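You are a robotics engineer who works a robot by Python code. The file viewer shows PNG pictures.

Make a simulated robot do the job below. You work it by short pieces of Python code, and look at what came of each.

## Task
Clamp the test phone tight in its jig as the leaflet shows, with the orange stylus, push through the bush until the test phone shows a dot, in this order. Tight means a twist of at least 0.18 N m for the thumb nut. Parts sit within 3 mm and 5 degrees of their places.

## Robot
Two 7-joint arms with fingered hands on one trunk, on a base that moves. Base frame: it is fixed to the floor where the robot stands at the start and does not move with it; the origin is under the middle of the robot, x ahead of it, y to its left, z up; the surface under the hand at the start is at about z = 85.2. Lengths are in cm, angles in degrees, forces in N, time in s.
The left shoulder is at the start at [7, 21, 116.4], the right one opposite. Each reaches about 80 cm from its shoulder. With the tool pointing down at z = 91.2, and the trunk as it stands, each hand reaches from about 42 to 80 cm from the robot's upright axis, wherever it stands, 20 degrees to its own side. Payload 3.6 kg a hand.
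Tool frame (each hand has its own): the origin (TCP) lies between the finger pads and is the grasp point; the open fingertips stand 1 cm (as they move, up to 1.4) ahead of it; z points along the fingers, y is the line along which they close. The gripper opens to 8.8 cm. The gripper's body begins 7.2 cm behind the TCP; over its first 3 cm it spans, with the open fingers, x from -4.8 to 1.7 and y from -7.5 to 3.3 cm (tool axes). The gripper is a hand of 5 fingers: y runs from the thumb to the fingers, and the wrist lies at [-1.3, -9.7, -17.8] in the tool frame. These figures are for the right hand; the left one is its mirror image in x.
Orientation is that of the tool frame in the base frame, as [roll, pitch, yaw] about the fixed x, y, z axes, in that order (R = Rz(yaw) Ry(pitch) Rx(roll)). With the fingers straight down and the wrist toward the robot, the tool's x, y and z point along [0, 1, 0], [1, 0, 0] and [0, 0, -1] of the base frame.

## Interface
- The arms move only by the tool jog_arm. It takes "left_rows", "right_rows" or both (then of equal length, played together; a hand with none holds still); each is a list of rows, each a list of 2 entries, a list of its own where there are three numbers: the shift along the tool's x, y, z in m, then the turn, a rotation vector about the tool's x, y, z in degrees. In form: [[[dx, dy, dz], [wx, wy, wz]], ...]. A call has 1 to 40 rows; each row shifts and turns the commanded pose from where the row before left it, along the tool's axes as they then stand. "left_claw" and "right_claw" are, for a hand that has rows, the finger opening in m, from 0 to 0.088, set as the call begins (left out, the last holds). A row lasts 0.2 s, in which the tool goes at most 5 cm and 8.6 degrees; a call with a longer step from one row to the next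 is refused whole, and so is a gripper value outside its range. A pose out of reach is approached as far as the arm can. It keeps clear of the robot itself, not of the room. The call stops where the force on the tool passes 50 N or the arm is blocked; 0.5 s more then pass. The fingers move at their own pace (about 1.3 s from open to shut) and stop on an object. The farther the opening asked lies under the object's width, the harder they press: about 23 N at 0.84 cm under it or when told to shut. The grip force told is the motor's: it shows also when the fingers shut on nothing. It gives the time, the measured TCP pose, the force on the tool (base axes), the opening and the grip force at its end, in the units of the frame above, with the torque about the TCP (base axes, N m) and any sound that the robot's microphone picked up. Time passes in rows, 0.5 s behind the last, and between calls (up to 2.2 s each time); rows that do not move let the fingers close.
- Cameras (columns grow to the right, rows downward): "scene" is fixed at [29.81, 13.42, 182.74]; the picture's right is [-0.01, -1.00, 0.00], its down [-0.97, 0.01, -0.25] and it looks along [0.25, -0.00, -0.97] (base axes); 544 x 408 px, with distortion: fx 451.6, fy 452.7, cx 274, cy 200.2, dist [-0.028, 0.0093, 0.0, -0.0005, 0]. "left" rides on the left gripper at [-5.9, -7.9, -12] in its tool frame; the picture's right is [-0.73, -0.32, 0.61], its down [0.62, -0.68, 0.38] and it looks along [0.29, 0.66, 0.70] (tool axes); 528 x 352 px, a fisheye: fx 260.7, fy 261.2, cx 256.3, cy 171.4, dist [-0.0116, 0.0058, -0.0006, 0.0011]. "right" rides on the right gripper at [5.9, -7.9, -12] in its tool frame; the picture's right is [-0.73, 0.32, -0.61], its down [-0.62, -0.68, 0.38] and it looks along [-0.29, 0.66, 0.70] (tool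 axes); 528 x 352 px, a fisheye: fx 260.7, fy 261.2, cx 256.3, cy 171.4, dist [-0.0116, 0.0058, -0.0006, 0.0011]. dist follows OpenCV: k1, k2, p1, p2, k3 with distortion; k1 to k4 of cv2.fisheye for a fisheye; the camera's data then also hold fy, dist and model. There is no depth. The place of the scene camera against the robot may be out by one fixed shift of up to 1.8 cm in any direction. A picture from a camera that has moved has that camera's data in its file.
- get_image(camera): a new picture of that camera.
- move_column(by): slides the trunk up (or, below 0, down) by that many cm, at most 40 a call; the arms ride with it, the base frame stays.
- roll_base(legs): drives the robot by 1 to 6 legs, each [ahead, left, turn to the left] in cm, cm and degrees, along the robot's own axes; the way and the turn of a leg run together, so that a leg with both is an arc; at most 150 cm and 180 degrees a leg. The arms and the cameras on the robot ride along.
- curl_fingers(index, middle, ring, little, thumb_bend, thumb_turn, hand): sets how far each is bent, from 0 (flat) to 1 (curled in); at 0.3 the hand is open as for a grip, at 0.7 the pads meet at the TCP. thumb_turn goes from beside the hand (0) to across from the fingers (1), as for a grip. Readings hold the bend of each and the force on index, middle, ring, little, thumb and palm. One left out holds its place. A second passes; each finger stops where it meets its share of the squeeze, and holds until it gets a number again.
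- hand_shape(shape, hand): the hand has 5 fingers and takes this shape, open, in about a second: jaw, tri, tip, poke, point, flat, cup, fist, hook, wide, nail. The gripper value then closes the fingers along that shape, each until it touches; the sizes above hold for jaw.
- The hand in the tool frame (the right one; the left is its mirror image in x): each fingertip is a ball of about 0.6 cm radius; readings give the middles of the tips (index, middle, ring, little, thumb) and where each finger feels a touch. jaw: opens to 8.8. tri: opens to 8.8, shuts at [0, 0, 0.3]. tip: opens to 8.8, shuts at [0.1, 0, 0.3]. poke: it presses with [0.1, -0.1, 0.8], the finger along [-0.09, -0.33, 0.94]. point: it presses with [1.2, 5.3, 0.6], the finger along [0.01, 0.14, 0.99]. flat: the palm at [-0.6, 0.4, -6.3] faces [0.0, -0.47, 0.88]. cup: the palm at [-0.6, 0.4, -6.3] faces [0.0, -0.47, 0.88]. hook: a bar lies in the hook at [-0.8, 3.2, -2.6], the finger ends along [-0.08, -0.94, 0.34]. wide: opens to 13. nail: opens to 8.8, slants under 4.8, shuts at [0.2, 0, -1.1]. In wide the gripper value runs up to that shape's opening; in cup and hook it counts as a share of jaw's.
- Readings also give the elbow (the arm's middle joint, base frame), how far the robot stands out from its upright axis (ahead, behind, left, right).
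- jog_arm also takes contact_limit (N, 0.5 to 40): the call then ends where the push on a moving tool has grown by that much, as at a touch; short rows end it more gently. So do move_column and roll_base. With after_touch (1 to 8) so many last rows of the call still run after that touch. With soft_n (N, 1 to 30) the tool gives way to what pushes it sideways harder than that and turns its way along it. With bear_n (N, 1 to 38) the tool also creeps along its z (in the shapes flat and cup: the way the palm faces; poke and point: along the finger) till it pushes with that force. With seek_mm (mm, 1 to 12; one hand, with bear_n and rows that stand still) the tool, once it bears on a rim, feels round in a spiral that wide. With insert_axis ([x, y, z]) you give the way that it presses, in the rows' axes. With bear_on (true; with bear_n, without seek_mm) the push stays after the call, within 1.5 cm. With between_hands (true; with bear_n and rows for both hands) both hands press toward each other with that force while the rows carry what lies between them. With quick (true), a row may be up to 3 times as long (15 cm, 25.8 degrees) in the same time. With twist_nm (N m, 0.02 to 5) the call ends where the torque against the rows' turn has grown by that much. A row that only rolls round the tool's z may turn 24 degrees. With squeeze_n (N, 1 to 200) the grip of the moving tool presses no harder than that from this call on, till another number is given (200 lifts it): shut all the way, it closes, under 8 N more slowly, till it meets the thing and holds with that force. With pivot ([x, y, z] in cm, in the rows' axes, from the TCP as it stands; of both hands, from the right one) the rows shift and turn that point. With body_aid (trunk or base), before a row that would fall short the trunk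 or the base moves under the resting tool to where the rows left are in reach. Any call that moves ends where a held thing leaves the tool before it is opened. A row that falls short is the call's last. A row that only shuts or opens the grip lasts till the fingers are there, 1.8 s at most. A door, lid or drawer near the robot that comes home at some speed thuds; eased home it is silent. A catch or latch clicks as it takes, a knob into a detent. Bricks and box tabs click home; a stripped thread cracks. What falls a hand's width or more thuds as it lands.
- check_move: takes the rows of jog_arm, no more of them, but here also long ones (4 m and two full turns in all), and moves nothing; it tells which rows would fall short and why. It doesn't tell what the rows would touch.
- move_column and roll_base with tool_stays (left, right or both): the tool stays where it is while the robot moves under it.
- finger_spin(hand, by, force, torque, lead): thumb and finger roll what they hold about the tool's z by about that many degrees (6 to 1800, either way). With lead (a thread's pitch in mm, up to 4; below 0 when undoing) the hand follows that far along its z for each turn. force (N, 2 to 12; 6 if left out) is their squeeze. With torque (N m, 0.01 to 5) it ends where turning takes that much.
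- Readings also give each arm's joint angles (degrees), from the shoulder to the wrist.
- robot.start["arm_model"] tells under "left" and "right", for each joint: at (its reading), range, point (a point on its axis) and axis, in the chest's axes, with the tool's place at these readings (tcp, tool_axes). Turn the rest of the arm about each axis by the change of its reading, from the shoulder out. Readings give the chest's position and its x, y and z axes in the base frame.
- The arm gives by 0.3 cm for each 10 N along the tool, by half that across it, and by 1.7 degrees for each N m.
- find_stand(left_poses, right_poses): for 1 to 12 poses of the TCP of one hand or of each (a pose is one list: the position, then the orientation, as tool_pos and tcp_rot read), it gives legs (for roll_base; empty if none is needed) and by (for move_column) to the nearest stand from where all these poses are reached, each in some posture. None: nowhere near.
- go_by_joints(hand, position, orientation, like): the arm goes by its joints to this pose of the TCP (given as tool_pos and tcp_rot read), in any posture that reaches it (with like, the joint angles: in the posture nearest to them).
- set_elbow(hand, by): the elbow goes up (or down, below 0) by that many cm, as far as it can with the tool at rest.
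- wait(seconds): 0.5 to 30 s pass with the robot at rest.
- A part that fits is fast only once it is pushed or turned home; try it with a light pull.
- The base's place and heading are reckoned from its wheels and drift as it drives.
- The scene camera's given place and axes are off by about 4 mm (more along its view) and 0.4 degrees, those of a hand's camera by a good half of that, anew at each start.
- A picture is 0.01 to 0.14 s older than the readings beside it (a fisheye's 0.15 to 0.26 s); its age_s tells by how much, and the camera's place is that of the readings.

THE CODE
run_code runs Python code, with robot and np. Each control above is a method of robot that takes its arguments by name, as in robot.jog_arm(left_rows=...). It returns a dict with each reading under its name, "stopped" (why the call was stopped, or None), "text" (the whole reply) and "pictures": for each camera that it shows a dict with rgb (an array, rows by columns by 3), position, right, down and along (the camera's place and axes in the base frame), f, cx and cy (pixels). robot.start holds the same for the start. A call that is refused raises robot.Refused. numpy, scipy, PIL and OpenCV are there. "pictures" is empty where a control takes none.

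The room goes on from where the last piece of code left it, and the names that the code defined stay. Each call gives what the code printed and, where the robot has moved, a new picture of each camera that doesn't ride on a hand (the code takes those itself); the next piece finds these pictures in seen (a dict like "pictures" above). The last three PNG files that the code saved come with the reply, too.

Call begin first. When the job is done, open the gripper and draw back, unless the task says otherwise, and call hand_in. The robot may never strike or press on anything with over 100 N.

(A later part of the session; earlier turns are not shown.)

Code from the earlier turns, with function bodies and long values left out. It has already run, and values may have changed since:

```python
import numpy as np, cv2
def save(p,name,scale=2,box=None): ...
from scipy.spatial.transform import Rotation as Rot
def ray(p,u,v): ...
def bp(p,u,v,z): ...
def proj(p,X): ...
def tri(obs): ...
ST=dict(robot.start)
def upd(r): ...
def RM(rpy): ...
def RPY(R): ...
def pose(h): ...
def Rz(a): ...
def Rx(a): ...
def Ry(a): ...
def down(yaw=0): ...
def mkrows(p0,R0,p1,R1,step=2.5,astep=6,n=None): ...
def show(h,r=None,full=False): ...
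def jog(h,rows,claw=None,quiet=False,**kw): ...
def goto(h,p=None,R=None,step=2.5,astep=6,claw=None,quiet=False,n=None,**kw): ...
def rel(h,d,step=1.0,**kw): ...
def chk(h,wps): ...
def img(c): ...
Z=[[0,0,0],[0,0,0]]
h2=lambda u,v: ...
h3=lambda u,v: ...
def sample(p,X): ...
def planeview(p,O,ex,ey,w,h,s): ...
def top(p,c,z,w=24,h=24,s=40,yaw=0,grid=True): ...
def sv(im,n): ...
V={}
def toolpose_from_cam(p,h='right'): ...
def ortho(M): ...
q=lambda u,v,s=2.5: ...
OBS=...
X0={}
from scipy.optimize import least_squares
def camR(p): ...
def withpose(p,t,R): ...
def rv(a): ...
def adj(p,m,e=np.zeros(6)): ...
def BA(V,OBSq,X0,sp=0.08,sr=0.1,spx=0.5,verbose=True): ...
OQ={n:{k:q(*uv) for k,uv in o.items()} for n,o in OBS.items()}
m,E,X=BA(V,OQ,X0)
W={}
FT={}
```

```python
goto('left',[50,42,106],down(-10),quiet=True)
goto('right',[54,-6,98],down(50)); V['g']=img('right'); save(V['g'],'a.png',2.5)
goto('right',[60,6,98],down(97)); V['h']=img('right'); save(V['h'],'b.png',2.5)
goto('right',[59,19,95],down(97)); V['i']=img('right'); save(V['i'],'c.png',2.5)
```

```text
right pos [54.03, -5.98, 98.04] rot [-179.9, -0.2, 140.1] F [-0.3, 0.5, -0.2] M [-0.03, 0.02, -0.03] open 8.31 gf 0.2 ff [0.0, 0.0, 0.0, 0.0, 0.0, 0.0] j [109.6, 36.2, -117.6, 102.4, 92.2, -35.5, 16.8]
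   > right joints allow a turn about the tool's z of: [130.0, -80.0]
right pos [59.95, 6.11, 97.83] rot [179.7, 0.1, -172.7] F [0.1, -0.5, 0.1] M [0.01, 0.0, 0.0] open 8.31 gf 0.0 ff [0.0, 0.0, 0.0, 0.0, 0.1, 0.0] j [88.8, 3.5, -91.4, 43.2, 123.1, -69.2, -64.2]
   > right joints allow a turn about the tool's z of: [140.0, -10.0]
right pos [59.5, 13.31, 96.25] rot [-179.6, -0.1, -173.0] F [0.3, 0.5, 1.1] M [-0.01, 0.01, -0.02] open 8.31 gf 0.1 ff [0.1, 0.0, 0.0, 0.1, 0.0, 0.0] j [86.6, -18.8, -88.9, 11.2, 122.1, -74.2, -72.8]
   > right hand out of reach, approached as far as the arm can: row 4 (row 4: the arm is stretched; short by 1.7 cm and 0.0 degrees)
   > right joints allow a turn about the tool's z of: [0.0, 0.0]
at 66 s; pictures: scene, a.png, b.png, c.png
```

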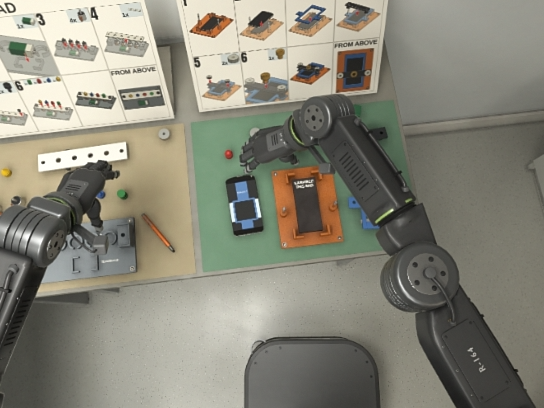

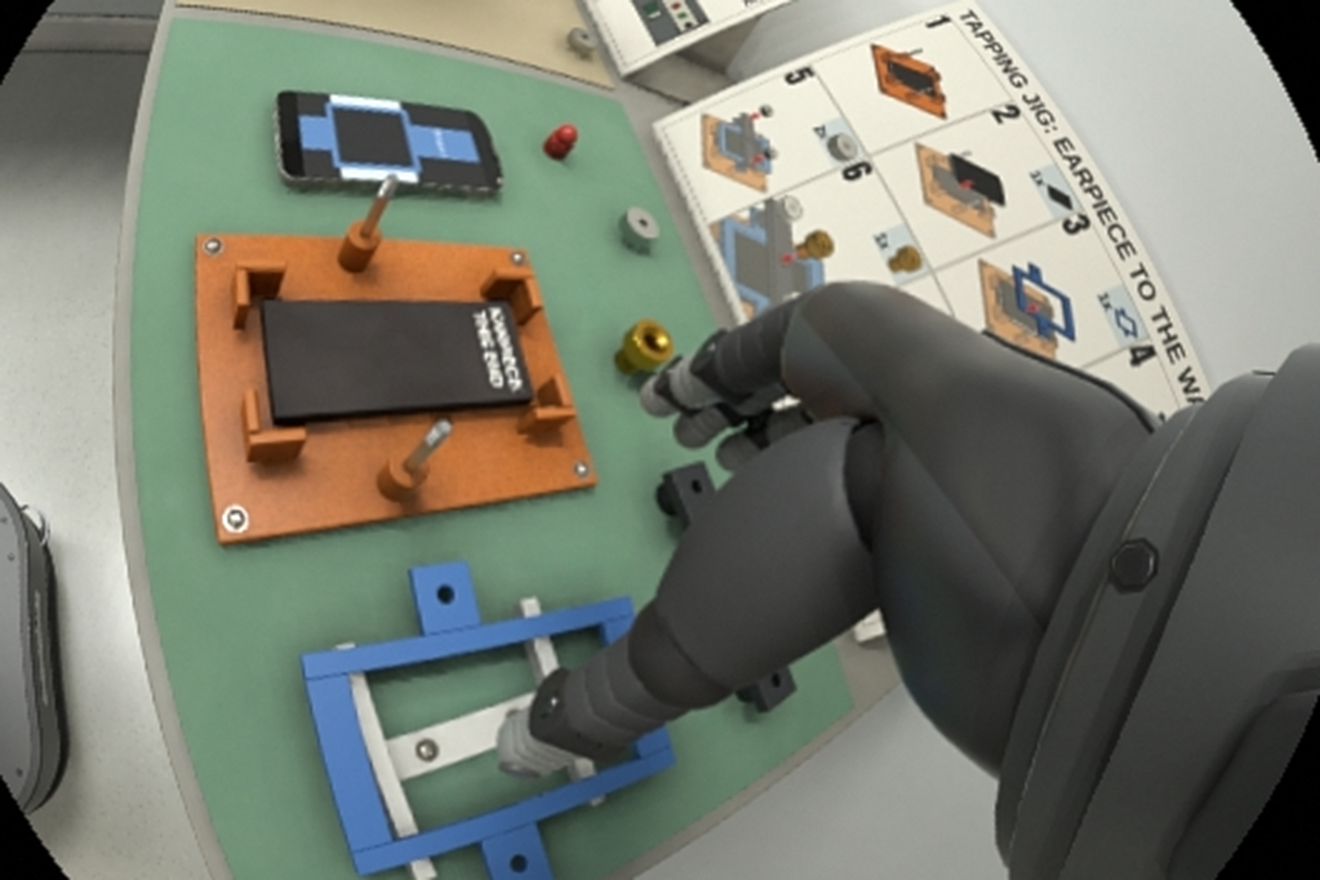

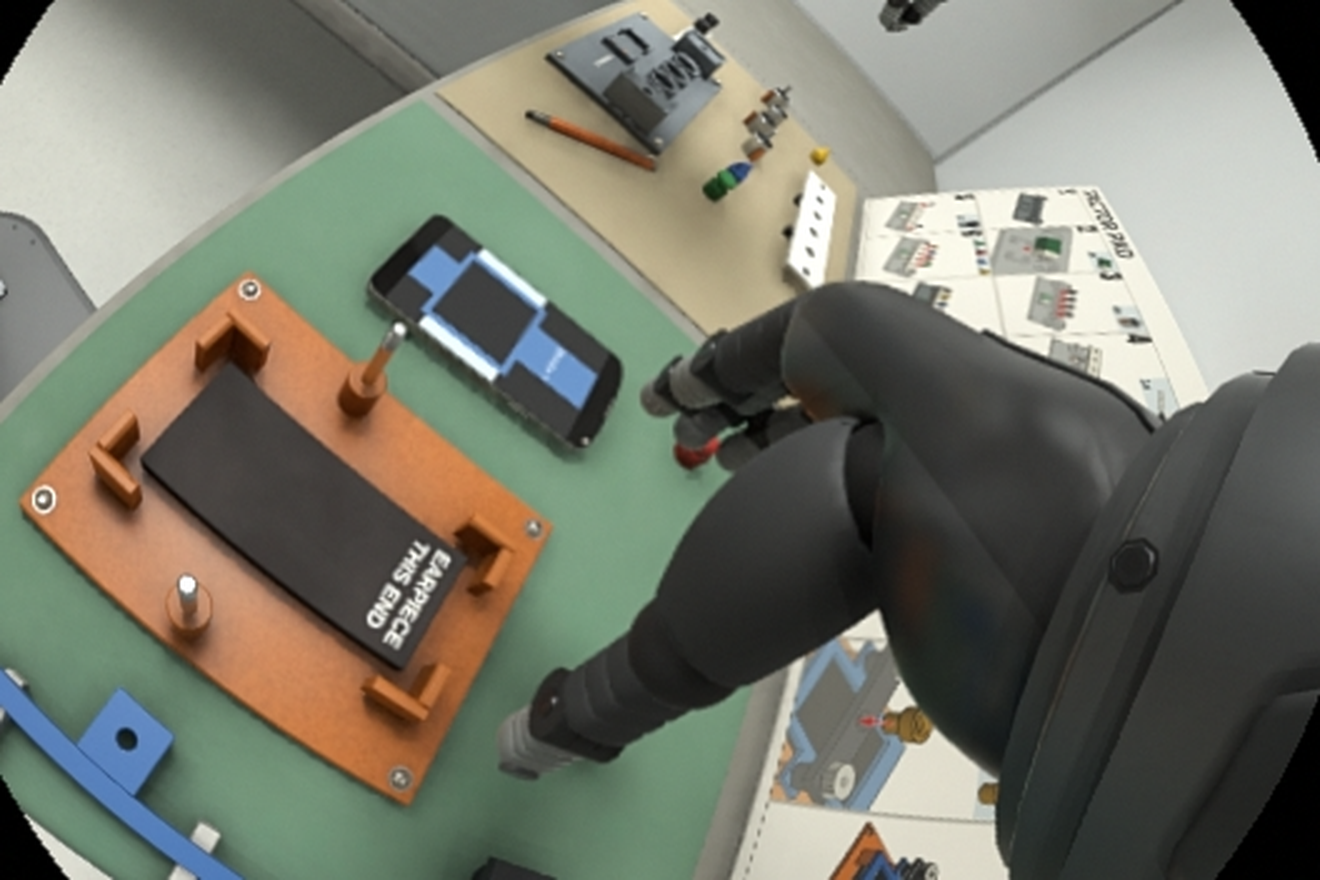

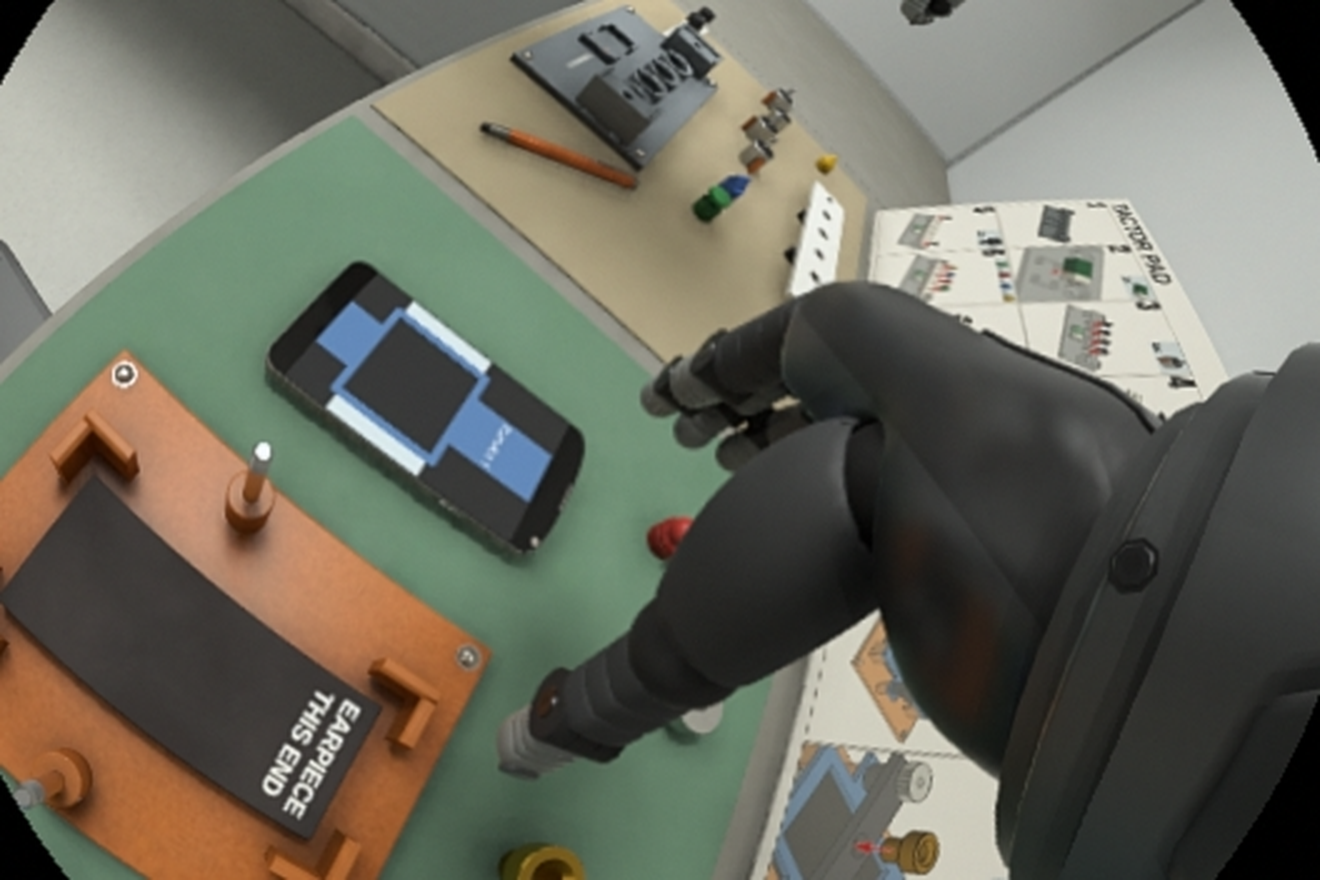

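```python
goto('right',[56,-2,100],down(90),quiet=True)
goto('right',[54,-16,99],down(90)); V['j']=img('right'); save(V['j'],'a.png',2.5)
chk('left',[([56,30,100],down(-81)),([55,19.5,95],down(-81)),([55,19.5,86.3],down(-81)),([55,19.5,95],down(-81)),([55,5.5,95],down(-83)),([55,5.5,87.5],down(-83))])
goto('left',[58,31,97],down(-81)); W['ld']=img('left'); save(W['ld'],'b.png',2.5)
goto('left',[59,18,97],down(-81)); W['le']=img('left'); save(W['le'],'c.png',2.5)
```

```text
right pos [54.03, -16.19, 99.11] rot [179.7, 0.0, 179.9] F [-0.4, 0.1, -0.4] M [0.01, -0.03, -0.01] open 8.31 gf 0.1 ff [0.1, 0.0, 0.0, 0.1, 0.0, 0.1] j [89.6, 46.9, -90.2, 84.4, 120.8, -67.7, -58.9]
   > right joints allow a turn about the tool's z of: [180.0, -30.0]
left hand would fall short: row 3, 4, 5, 6 (row 3: joint 1, 5 at its end (1 is at the shoulder); short by 5.9 cm and 0.0 degrees; another posture of the arm reaches the last pose; with body_aid the robot looks for a place from which the rows are in reach)
left fingertips at the last pose, as now bent (base frame): [[55.2, 0.5, 87.0], [56.6, 0.6, 86.9], [58.0, 0.8, 87.2], [59.2, 1.1, 88.8], [54.5, 10.4, 87.1]]
left pos [57.88, 30.81, 96.89] rot [179.9, 0.0, 9.2] F [0.0, 0.2, -0.3] M [0.0, 0.01, 0.01] open 8.76 gf 0.1 ff [0.0, 0.1, 0.0, 0.1, 0.0, 0.1] j [-65.9, 136.5, 37.8, 63.7, 163.4, -64.2, -91.8]
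   > left joints allow a turn about the tool's z of: [0.0, -60.0]
left pos [59.12, 18.9, 96.92] rot [-179.9, 0.1, 8.8] F [-0.7, -0.4, 0.6] M [0.0, 0.02, -0.01] open 8.76 gf 0.1 ff [0.0, 0.0, 0.1, 0.0, 0.0, 0.1] j [-66.3, 146.1, 41.7, 71.3, 162.5, -52.9, -80.4]
   > left hand out of reach, approached as far as the arm can: row 6 (row 6: joint 1, 2, 5 at its end (1 is at the shoulder); short by 0.9 cm and 0.0 degrees)
   > left joints allow a turn about the tool's z of: [0.0, -30.0]
at 75 s; pictures: scene, a.png, b.png, c.png
```

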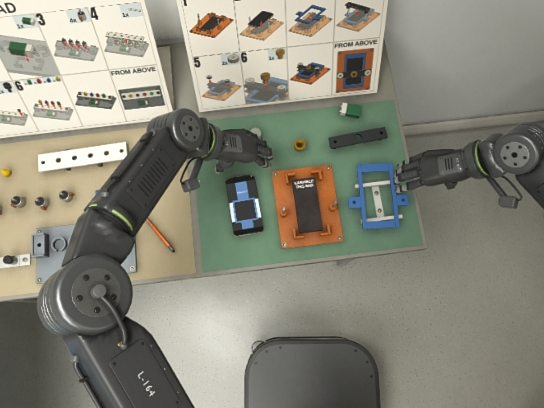

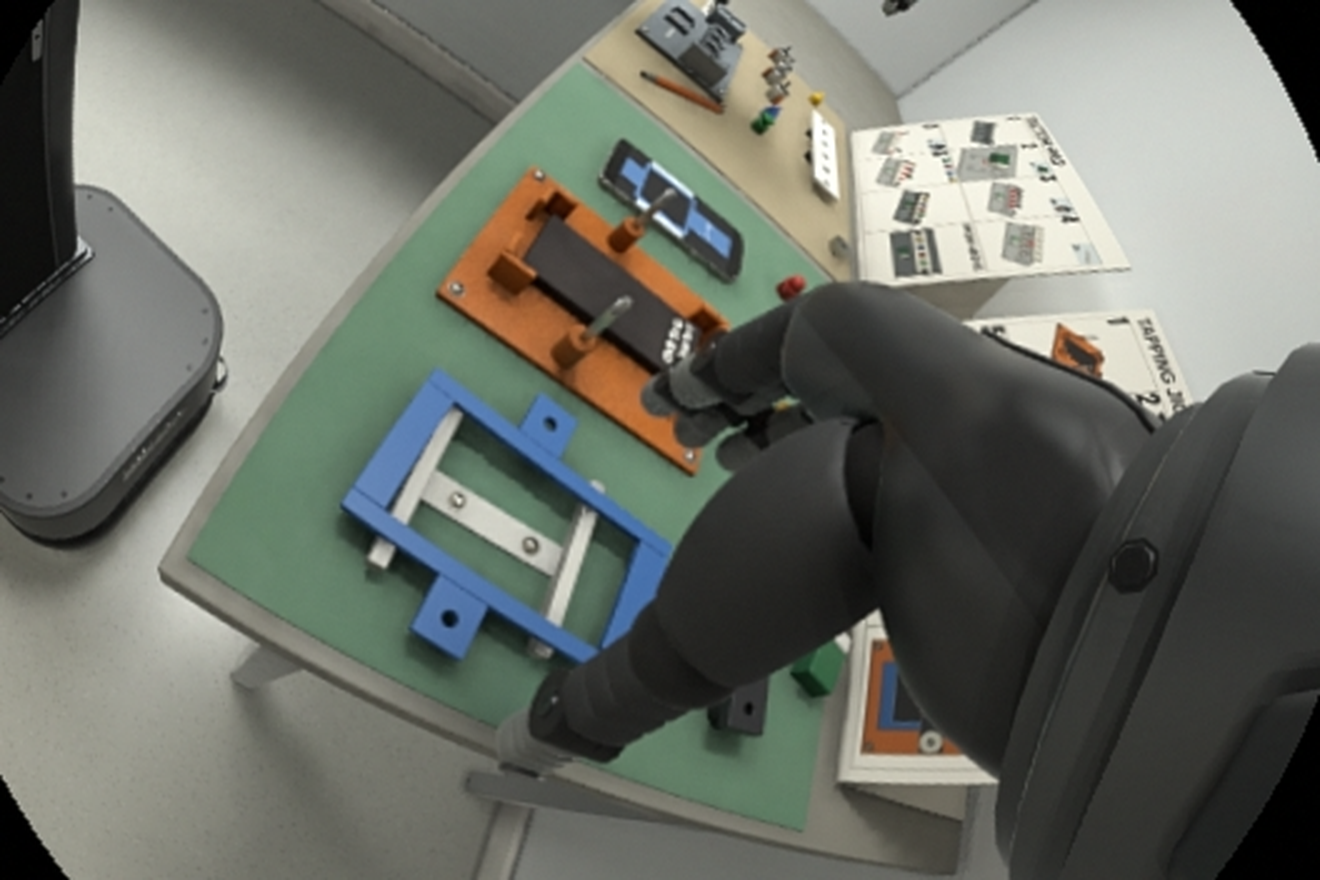

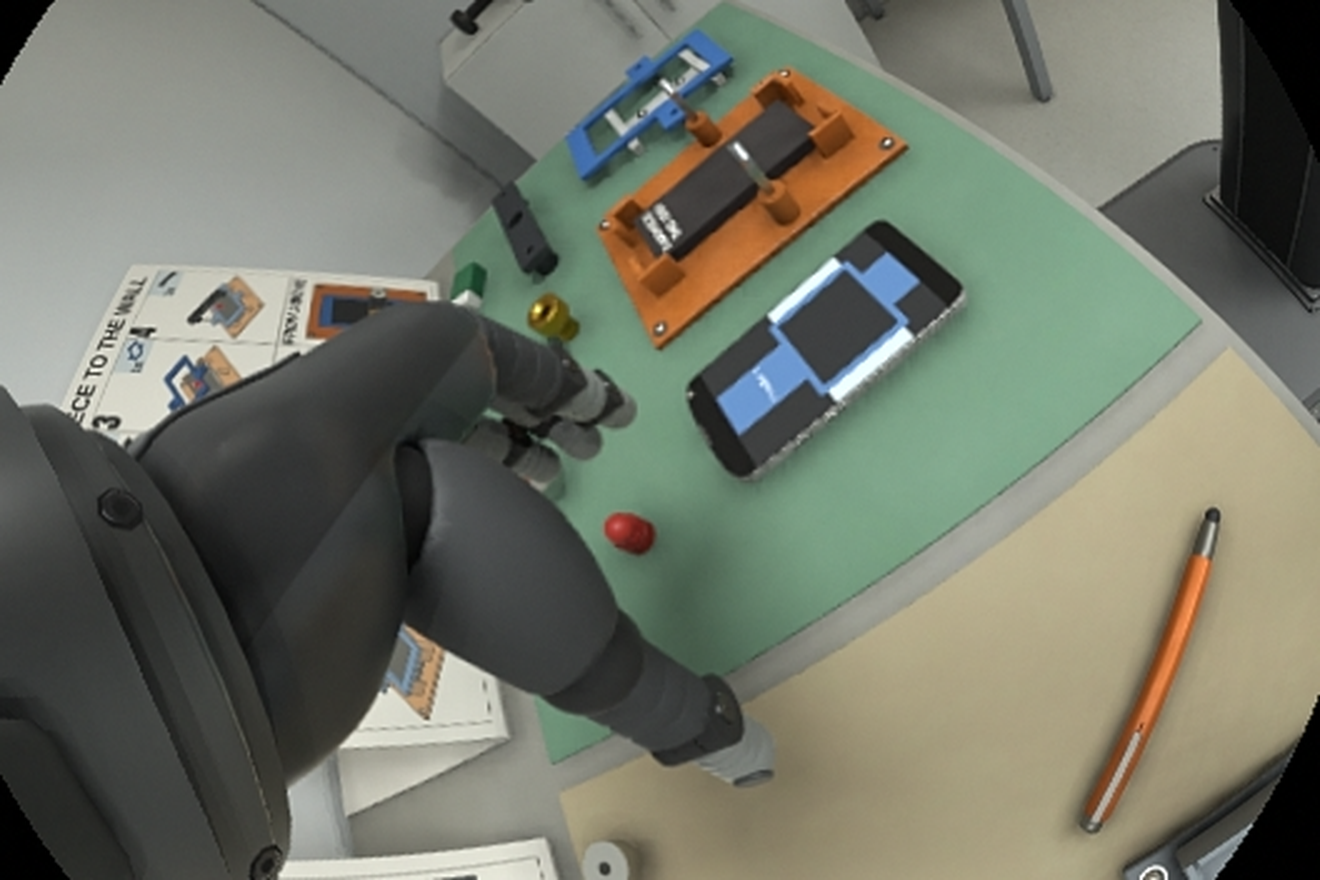

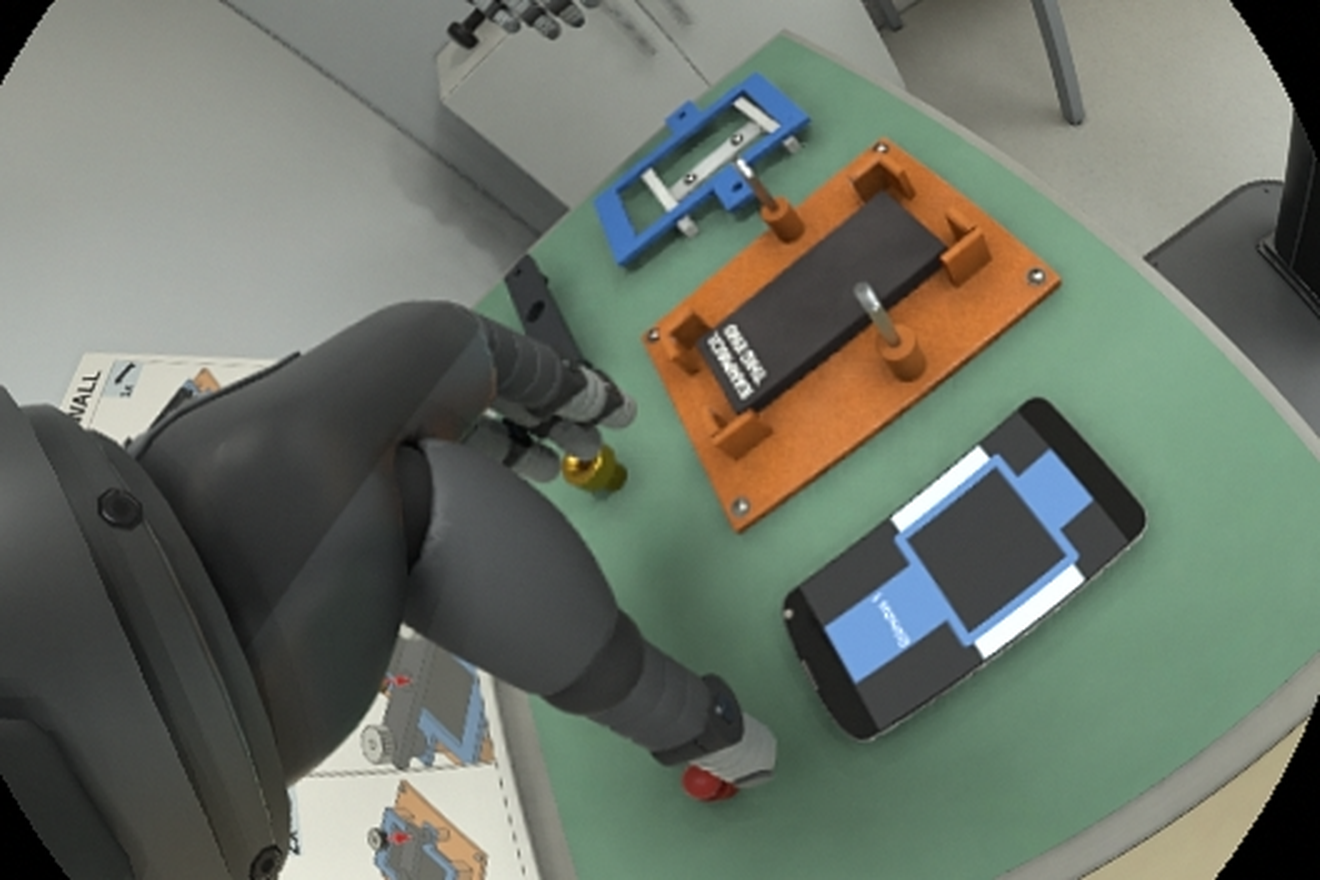

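```python
goto('left',[50,35,112],down(-50),quiet=True)
goto('left',[46,38,116],down(-30))
try:
    r=upd(robot.go_by_joints(hand='left',position=[48,36,114],orientation=RPY(down(-30)).tolist(),like=[105,45,-105,100,90,-45,20]));show('left',r)
except robot.Refused as e: print(e)
print(ST['left_elbow'],ST['chest position'])
chk('left',[([56,30,100],down(-81)),([55,19.5,95],down(-81)),([55,19.5,86.3],down(-81)),([55,19.5,95],down(-81)),([55,5.5,95],down(-83)),([55,5.5,87.5],down(-83))])
```

```text
left pos [46.11, 38.02, 116.12] rot [-179.8, -0.1, 60.2] F [-0.4, -0.6, 0.5] M [0.01, -0.02, 0.0] open 8.76 gf 0.1 ff [0.1, 0.0, 0.0, 0.1, 0.0, 0.0] j [-1.5, 109.5, 18.1, 101.7, 120.8, -65.1, -13.5]
   > left joints allow a turn about the tool's z of: [40.0, -100.0]
left pos [47.97, 36.02, 114.03] rot [179.9, 0.0, 60.0] F [0.3, -0.4, -0.6] M [0.01, 0.03, 0.0] open 8.76 gf 0.1 ff [0.0, 0.1, 0.1, 0.1, 0.1, 0.0] j [68.3, 77.3, -39.9, 105.0, 95.1, -81.9, -3.2]
[15.56, 50.72, 117.11] [0.28, 0.1, 118.71]
every row is in reach
left fingertips at the last pose, as now bent (base frame): [[55.2, 0.5, 87.3], [56.6, 0.6, 87.2], [58.0, 0.8, 87.5], [59.2, 1.1, 89.1], [54.5, 10.4, 87.4]]
at 83 s; pictures: scene
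```

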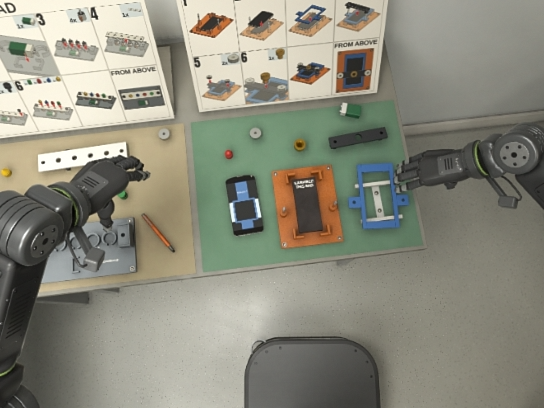

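```python
ADD={
'sTL':dict(g=(519,258),h=(533,528),i=(468,657),la=(1214,108),lc=(870,148),ld=(660,329),le=(741,506)),
'sTR':dict(g=(581,469),h=(400,778),j=(690,455),ld=(605,225),le=(654,334)),
'sBL':dict(g=(212,246),h=(250,289),i=(124,374),j=(539,175),lc=(1148,151),ld=(887,143),le=(1037,276)),
'sBR':dict(g=(235,518),h=(43,499),j=(457,289),lc=(1141,12),ld=(785,74),le=(881,148)),
'fhL':dict(g=(446,594),h=(127,739),j=(550,423),le=(737,187)),
'fhR':dict(g=(518,863),j=(451,618),le=(683,115)),
'fTL':dict(g=(629,597),le=(619,262),ld=(582,177)),
'fTR':dict(g=(676,759),le=(593,202)),
'fBL':dict(g=(302,655),j=(438,369),le=(810,117)),
'fBR':dict(g=(358,873),j=(341,503),le=(755,73)),
'st1':dict(j=(531,545),le=(690,179)),
'st2':dict(g=(427,750),j=(458,500),le=(737,139)),
'bhR':dict(g=(776,681),j=(748,708)),
'bhL':dict(g=(696,487)),
'nut1':dict(g=(643,223),la=(1051,72),lb=(1229,171),lc=(713,190)),
'nut2':dict(la=(814,276),lb=(928,457),ld=(605,868)),
'bush':dict(g=(652,338),lc=(805,68),ld=(544,311)),
'studLtop':dict(g=(391,179),h=(399,328),i=(263,451),lc=(999,56),ld=(733,145),le=(862,291)),
'studRtop':dict(g=(443,426),h=(189,584),j=(626,301),le=(741,163)),
'phTL':dict(g=(475,134),h=(598,375),i=(552,457),la=(1158,210),lc=(842,275),ld=(738,436),le=(857,683)),
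'phTR':dict(g=(479,162),h=(579,412),i=(529,501),la=(1179,180),lc=(851,234),ld=(716,401),le=(824,630)),
'phBL':dict(g=(298,115),h=(434,244),i=(350,301),lc=(1050,283),ld=(920,281),le=(1093,502)),
'phBR':dict(g=(299,146),h=(406,272),i=(315,341),lc=(1052,237),ld=(890,252),le=(1051,448)),
'leafBL':dict(g=(653,125),la=(862,164),lb=(984,278),ld=(510,739)),
'matTL':dict(g=(620,100),la=(863,204),lb=(986,341),ld=(552,764)),
'matBL':dict(g=(177,17),h=(420,100),i=(353,115),j=(580,62),lc=(1189,540),ld=(1202,322)),
'matBR':dict(j=(187,557),le=(782,35),ld=(724,3)),
'tip':dict(la=(1200,627),lc=(1028,652),ld=(1215,508),i=(481,127),h=(526,115)),
'tail':dict(la=(952,581),lc=(764,715),ld=(1088,832),i=(637,184),h=(657,166)),
}
ALL={**V,**{k:W[k] for k in('la','lb','lc','ld','le')}}
for n,o in ADD.items():
    OQ.setdefault(n,{}).update({k:q(*uv) for k,uv in o.items()})
X0={n:tri([(ALL[k],*uv) for k,uv in o.items()])[0] for n,o in OQ.items()}
def BA2(V,OBSq,X0,sp=0.06,sr=0.1,spx=0.45,verbose=True):
    ks=[k for k in V if any(k in o for o in OBSq.values())];ns=list(OBSq)
    idx={k:[(j,OBSq[n][k]) for j,n in enumerate(ns) if k in OBSq[n]] for k in ks}
    def un(x): return x[:12].reshape(2,6),x[12:12+6*len(ks)].reshape(-1,6),x[12+6*len(ks):].reshape(-1,3)
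    def f(x):
        m,E,X=un(x);r=[]
        for i,k in enumerate(ks):
            pp=adj(V[k],m[int(k[0]=='l')],E[i]);J=[j for j,_ in idx[k]];uv=np.array([u for _,u in idx[k]])
            e=((proj(pp,X[J])-uv)/spx).ravel(); r.append(np.sign(e)*np.sqrt(2*(np.sqrt(1+e*e)-1)))
        r+= [(m[:,:3]/0.2).ravel(),(m[:,3:]/0.25).ravel(),(E[:,:3]/sp).ravel(),(E[:,3:]/sr).ravel()]
        return np.concatenate(r)
    x0=np.concatenate([np.zeros(12+6*len(ks))]+[X0[n] for n in ns])
    s=least_squares(f,x0);m,E,X=un(s.x)
    nn=sum(len(v) for v in idx.values())*2
    C=np.linalg.inv(s.jac.T@s.jac)
    if verbose:
        print('mount',m,'sd',np.sqrt(np.diag(C))[:12],'rms px',np.sqrt(np.mean(s.fun[:nn]**2))*spx)
        for k,e in zip(ks,E):print(k,e)
    return m,dict(zip(ks,E)),dict(zip(ns,X))
MM,E,X=BA2(ALL,OQ,X0)
for n in X:print(n,X[n])
ADJ={k:adj(ALL[k],MM[int(k[0]=='l')],E[k]) for k in E}
```

```text
mount [[ 0.19  0.14  0.12 -0.14 -0.   -0.03]
 [-0.05 -0.24  0.12  0.03 -0.16 -0.02]] sd [0.09 0.07 0.11 0.09 0.08 0.08 0.1  0.09 0.11 0.1  0.11 0.09] rms px 0.3401276643432746
a [-0.    0.04  0.05  0.13 -0.03  0.06]
b [ 0.09 -0.05 -0.01 -0.03 -0.15  0.04]
c [ 0.02 -0.04 -0.03 -0.12 -0.03  0.01]
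d [ 0.01  0.05  0.02 -0.08  0.11  0.2 ]
e [ 0.02 -0.01  0.06  0.04 -0.09  0.07]
f [-0.08  0.01 -0.04 -0.    0.09  0.08]
g [-0.08 -0.05 -0.06  0.04  0.2  -0.43]
h [ 0.01  0.02  0.05  0.04  0.   -0.07]
i [ 0.08  0.03 -0.    0.05 -0.09 -0.04]
j [-0.03 -0.   -0.04 -0.09  0.    0.06]
la [-0.03  0.   -0.02  0.    0.04 -0.03]
lb [-0.09 -0.04 -0.03 -0.04  0.14 -0.06]
lc [ 0.19  0.05 -0.03  0.04 -0.19  0.28]
ld [-0.05  0.03  0.04 -0.01  0.02 -0.14]
le [-0.06 -0.05  0.05 -0.05  0.05 -0.04]
sTL [60.9  12.12 86.02]
sTR [62.26  0.18 86.06]
sBL [44.98 10.27 85.99]
sBR [46.37 -1.7  85.97]
fhL [54.09 -5.09 86.86]
fhR [ 54.53 -15.9   86.89]
fTL [62.74 -6.22 86.87]
fTR [ 63.01 -14.    86.95]
fBL [48.22 -6.82 86.68]
fBR [ 48.55 -14.71  86.81]
st1 [ 56.47 -10.39  85.73]
st2 [ 52.49 -10.86  85.72]
bhL [67.87 -1.37 87.67]
bhR [ 70.13 -11.94  87.46]
bhC [68.91 -6.63 87.7 ]
nut1 [70.45 16.64 86.75]
nut2 [70.38 37.43 86.77]
bush [67.12  6.74 88.09]
studLtop [51.67 10.49 91.53]
studRtop [52.96 -0.24 91.47]
padTL [59.26  8.46 86.78]
padTR [59.77  3.36 86.91]
padBL [47.47  7.08 86.31]
padBR [48.04  2.   86.74]
phTL [58.81 21.08 86.28]
phTR [59.18 18.69 86.29]
phBL [48.33 19.36 86.24]
phBR [48.72 16.9  86.26]
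leafBL [76.16 29.69 85.73]
leafBR [ 81.25 -12.06  85.54]
leafTR [ 96.39 -10.27 111.99]
matTL [73.78 31.72 85.28]
matTR [ 78.4  -15.65  86.2 ]
matBL [39.3  27.79 85.22]
matBR [ 44.84 -19.99  85.19]
tip [43.53 33.95 85.78]
tail [51.9  41.35 86.03]
at 83 s; pictures: none, as the robot has not moved
```

```python
JC=np.mean([X[k] for k in('sTL','sTR','sBL','sBR')],0)
d=(X['sTL']-X['sBL'])+(X['sTR']-X['sBR']); JY=np.degrees(np.arctan2(d[1],d[0])); print(JC,JY)
def J(a,b,z): 
    v=Rz(JY)@np.array([a,b,0.]); return np.array([JC[0]+v[0],JC[1]+v[1],z])
def toJ(P): 
    v=Rz(-JY)@(np.array(P)-JC); v[2]=P[2]; return v
for k in('studLtop','studRtop','padTL','padTR','padBL','padBR'):print(k,toJ(X[k]))
def jtop(p,c,z,w=16,h=19,s=36,O=None,yaw=None,lines=()):
    yaw=JY if yaw is None else yaw
    O=J(0,0,z) if O is None else np.array([O[0],O[1],z])
    exx=Rz(yaw)@np.array([0,-1.,0]); eyy=Rz(yaw)@np.array([-1.,0,0])
    im=planeview(p,O-eyy*c[0]-exx*c[1],exx,eyy,w,h,s).copy()
    for y in range(int(np.ceil(c[1]-w/2)),int(c[1]+w/2)+1):
        u=int(round((c[1]-y+w/2)*s-.5)); cv2.line(im,(u,0),(u,8),(255,255,0),1); cv2.putText(im,str(y),(u-6,20),0,.4,(255,255,0),1)
    for x in range(int(np.ceil(c[0]-h/2)),int(c[0]+h/2)+1):
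        v=int(round((c[0]-x+h/2)*s-.5)); cv2.line(im,(0,v),(8,v),(255,255,0),1); cv2.putText(im,str(x),(10,v+4),0,.4,(255,255,0),1)
    for L in lines:
        pts=np.array([[(c[1]-b+w/2)*s-.5,(c[0]-a+h/2)*s-.5] for a,b in L]); cv2.polylines(im,[np.round(pts*16).astype(np.int32)],False,(255,0,255),1,cv2.LINE_AA,4)
    return im
def rect(a,b,ca=0,cb=0): return [(ca+a,cb+b),(ca+a,cb-b),(ca-a,cb-b),(ca-a,cb+b),(ca+a,cb+b)]
def circ(r,ca=0,cb=0): return [(ca+r*np.cos(t),cb+r*np.sin(t)) for t in np.linspace(0,2*np.pi,40)]
sv(np.vstack([np.hstack([jtop(ADJ[k],(0,0),87.6,lines=[rect(6.7,3.43)]) for k in ks]) for ks in('chi',('g','f','le'))]),'a.png')
save(V['i'],'b.png',7,(0,130,210,352))
```

```text
[53.63  5.22 86.01] 6.694688621984166
studLtop [-1.33  5.47 91.53]
studRtop [-1.3  -5.34 91.47]
padTL [ 5.97  2.56 86.78]
padTR [ 5.89 -2.57 86.91]
padBL [-5.9   2.57 86.31]
padBR [-5.93 -2.54 86.74]
at 83 s; pictures: a.png, b.png
```

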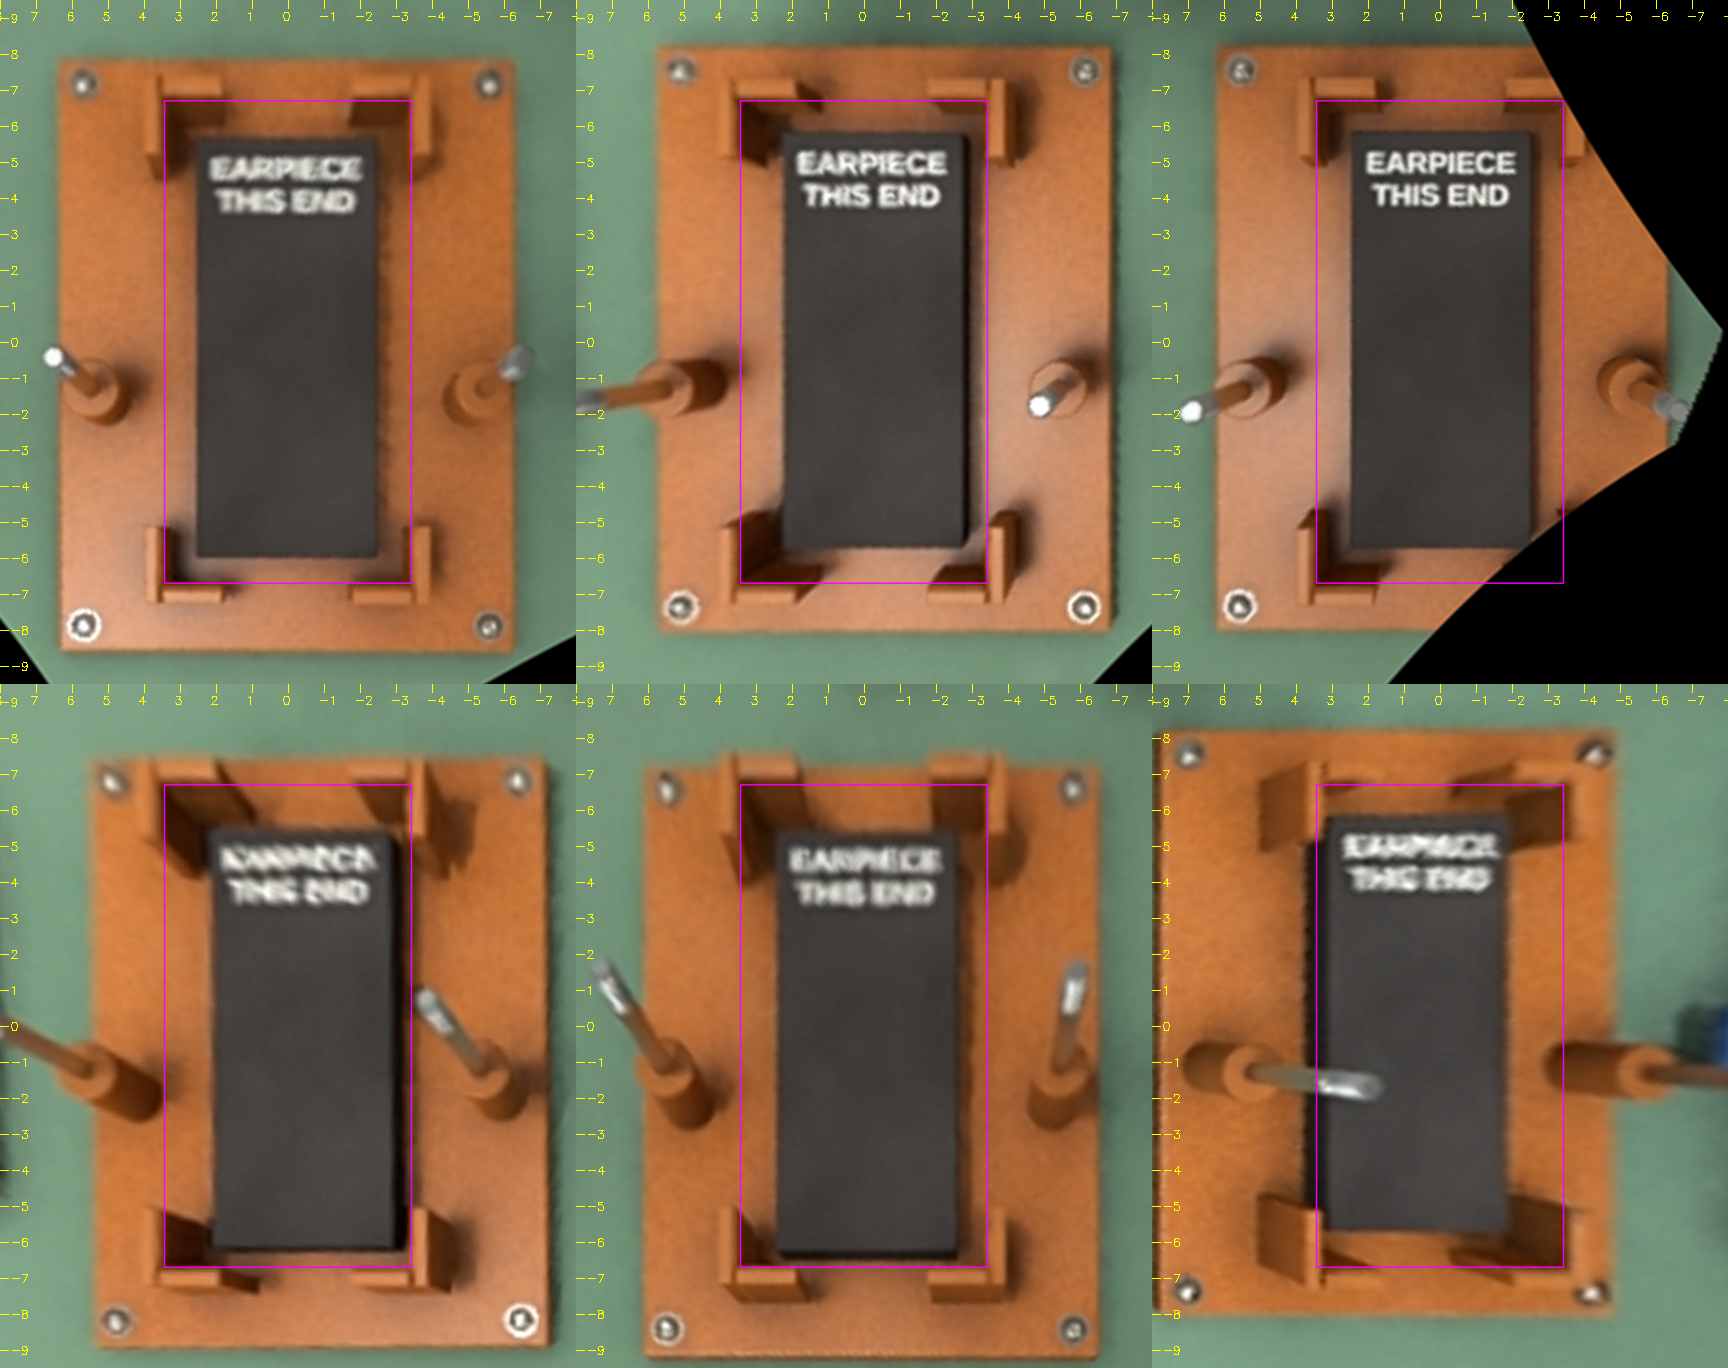

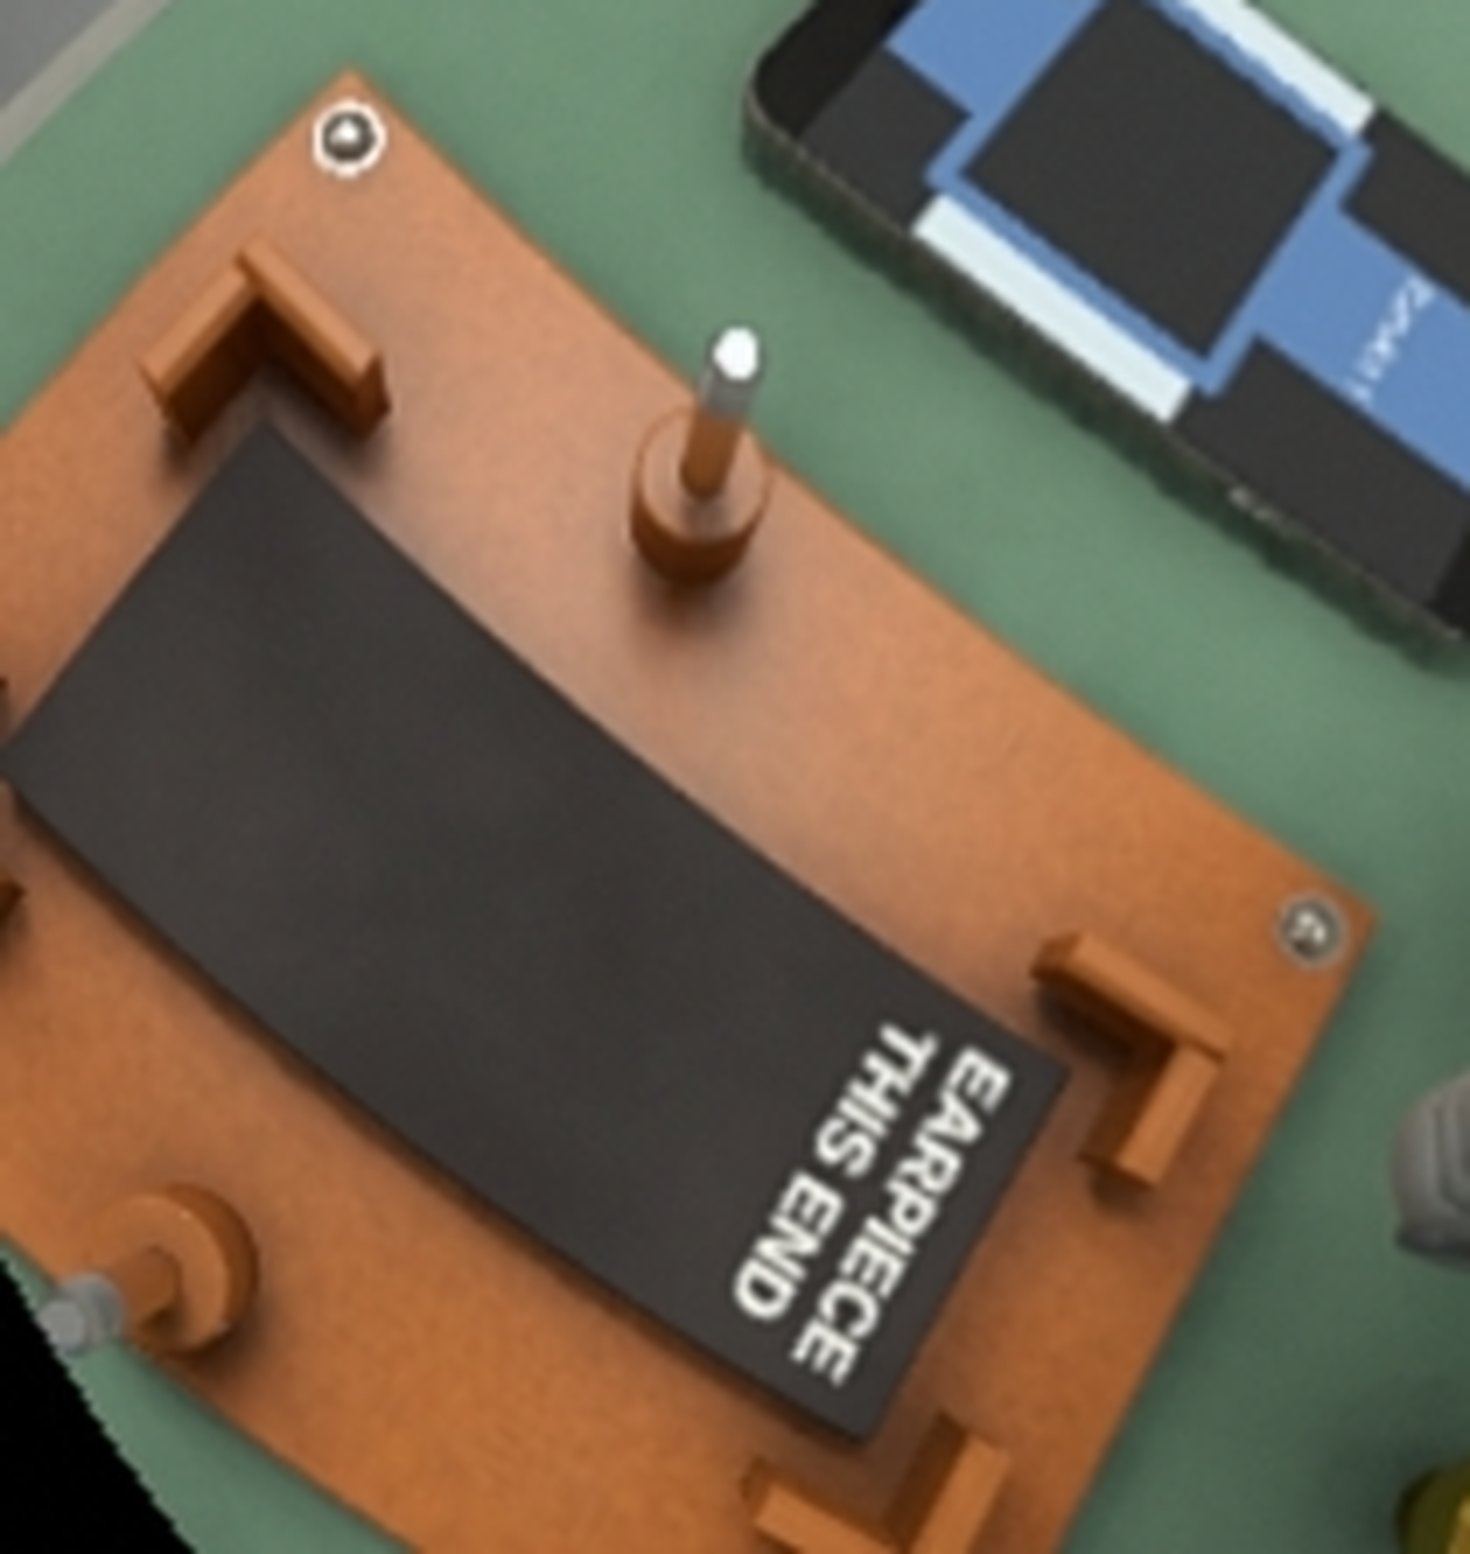

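```python
PC=np.array([53.85,19.03]);PY=9.3
sv(np.hstack([jtop(ADJ[k],(0,0),86.25,9,16,50,O=PC,yaw=PY,lines=[rect(6.7,3.43)]) for k in('d','i','le','ld')]),'a.png')
ims=[]
for k,b in(('i',-3.43),('h',-3.43),('g',-3.43),('ld',3.43),('lc',3.43),('la',3.43)):
    O=np.array([*PC,85.8])+Rz(PY)@np.array([0,b,0]); im=planeview(ADJ[k],O,Rz(PY)@np.array([1,0,0.]),np.array([0,0,-1.]),16,2.4,80).copy()
    for a in range(-7,8): cv2.line(im,((a+8)*80,0),((a+8)*80,10),(255,255,0)); cv2.putText(im,str(a),((a+8)*80,24),0,.5,(255,255,0))
    ims.append((255*(im/255.)**0.6).astype(np.uint8))
sv(np.vstack(ims),'b.png')
```

```text
at 83 s; pictures: a.png, b.png
```

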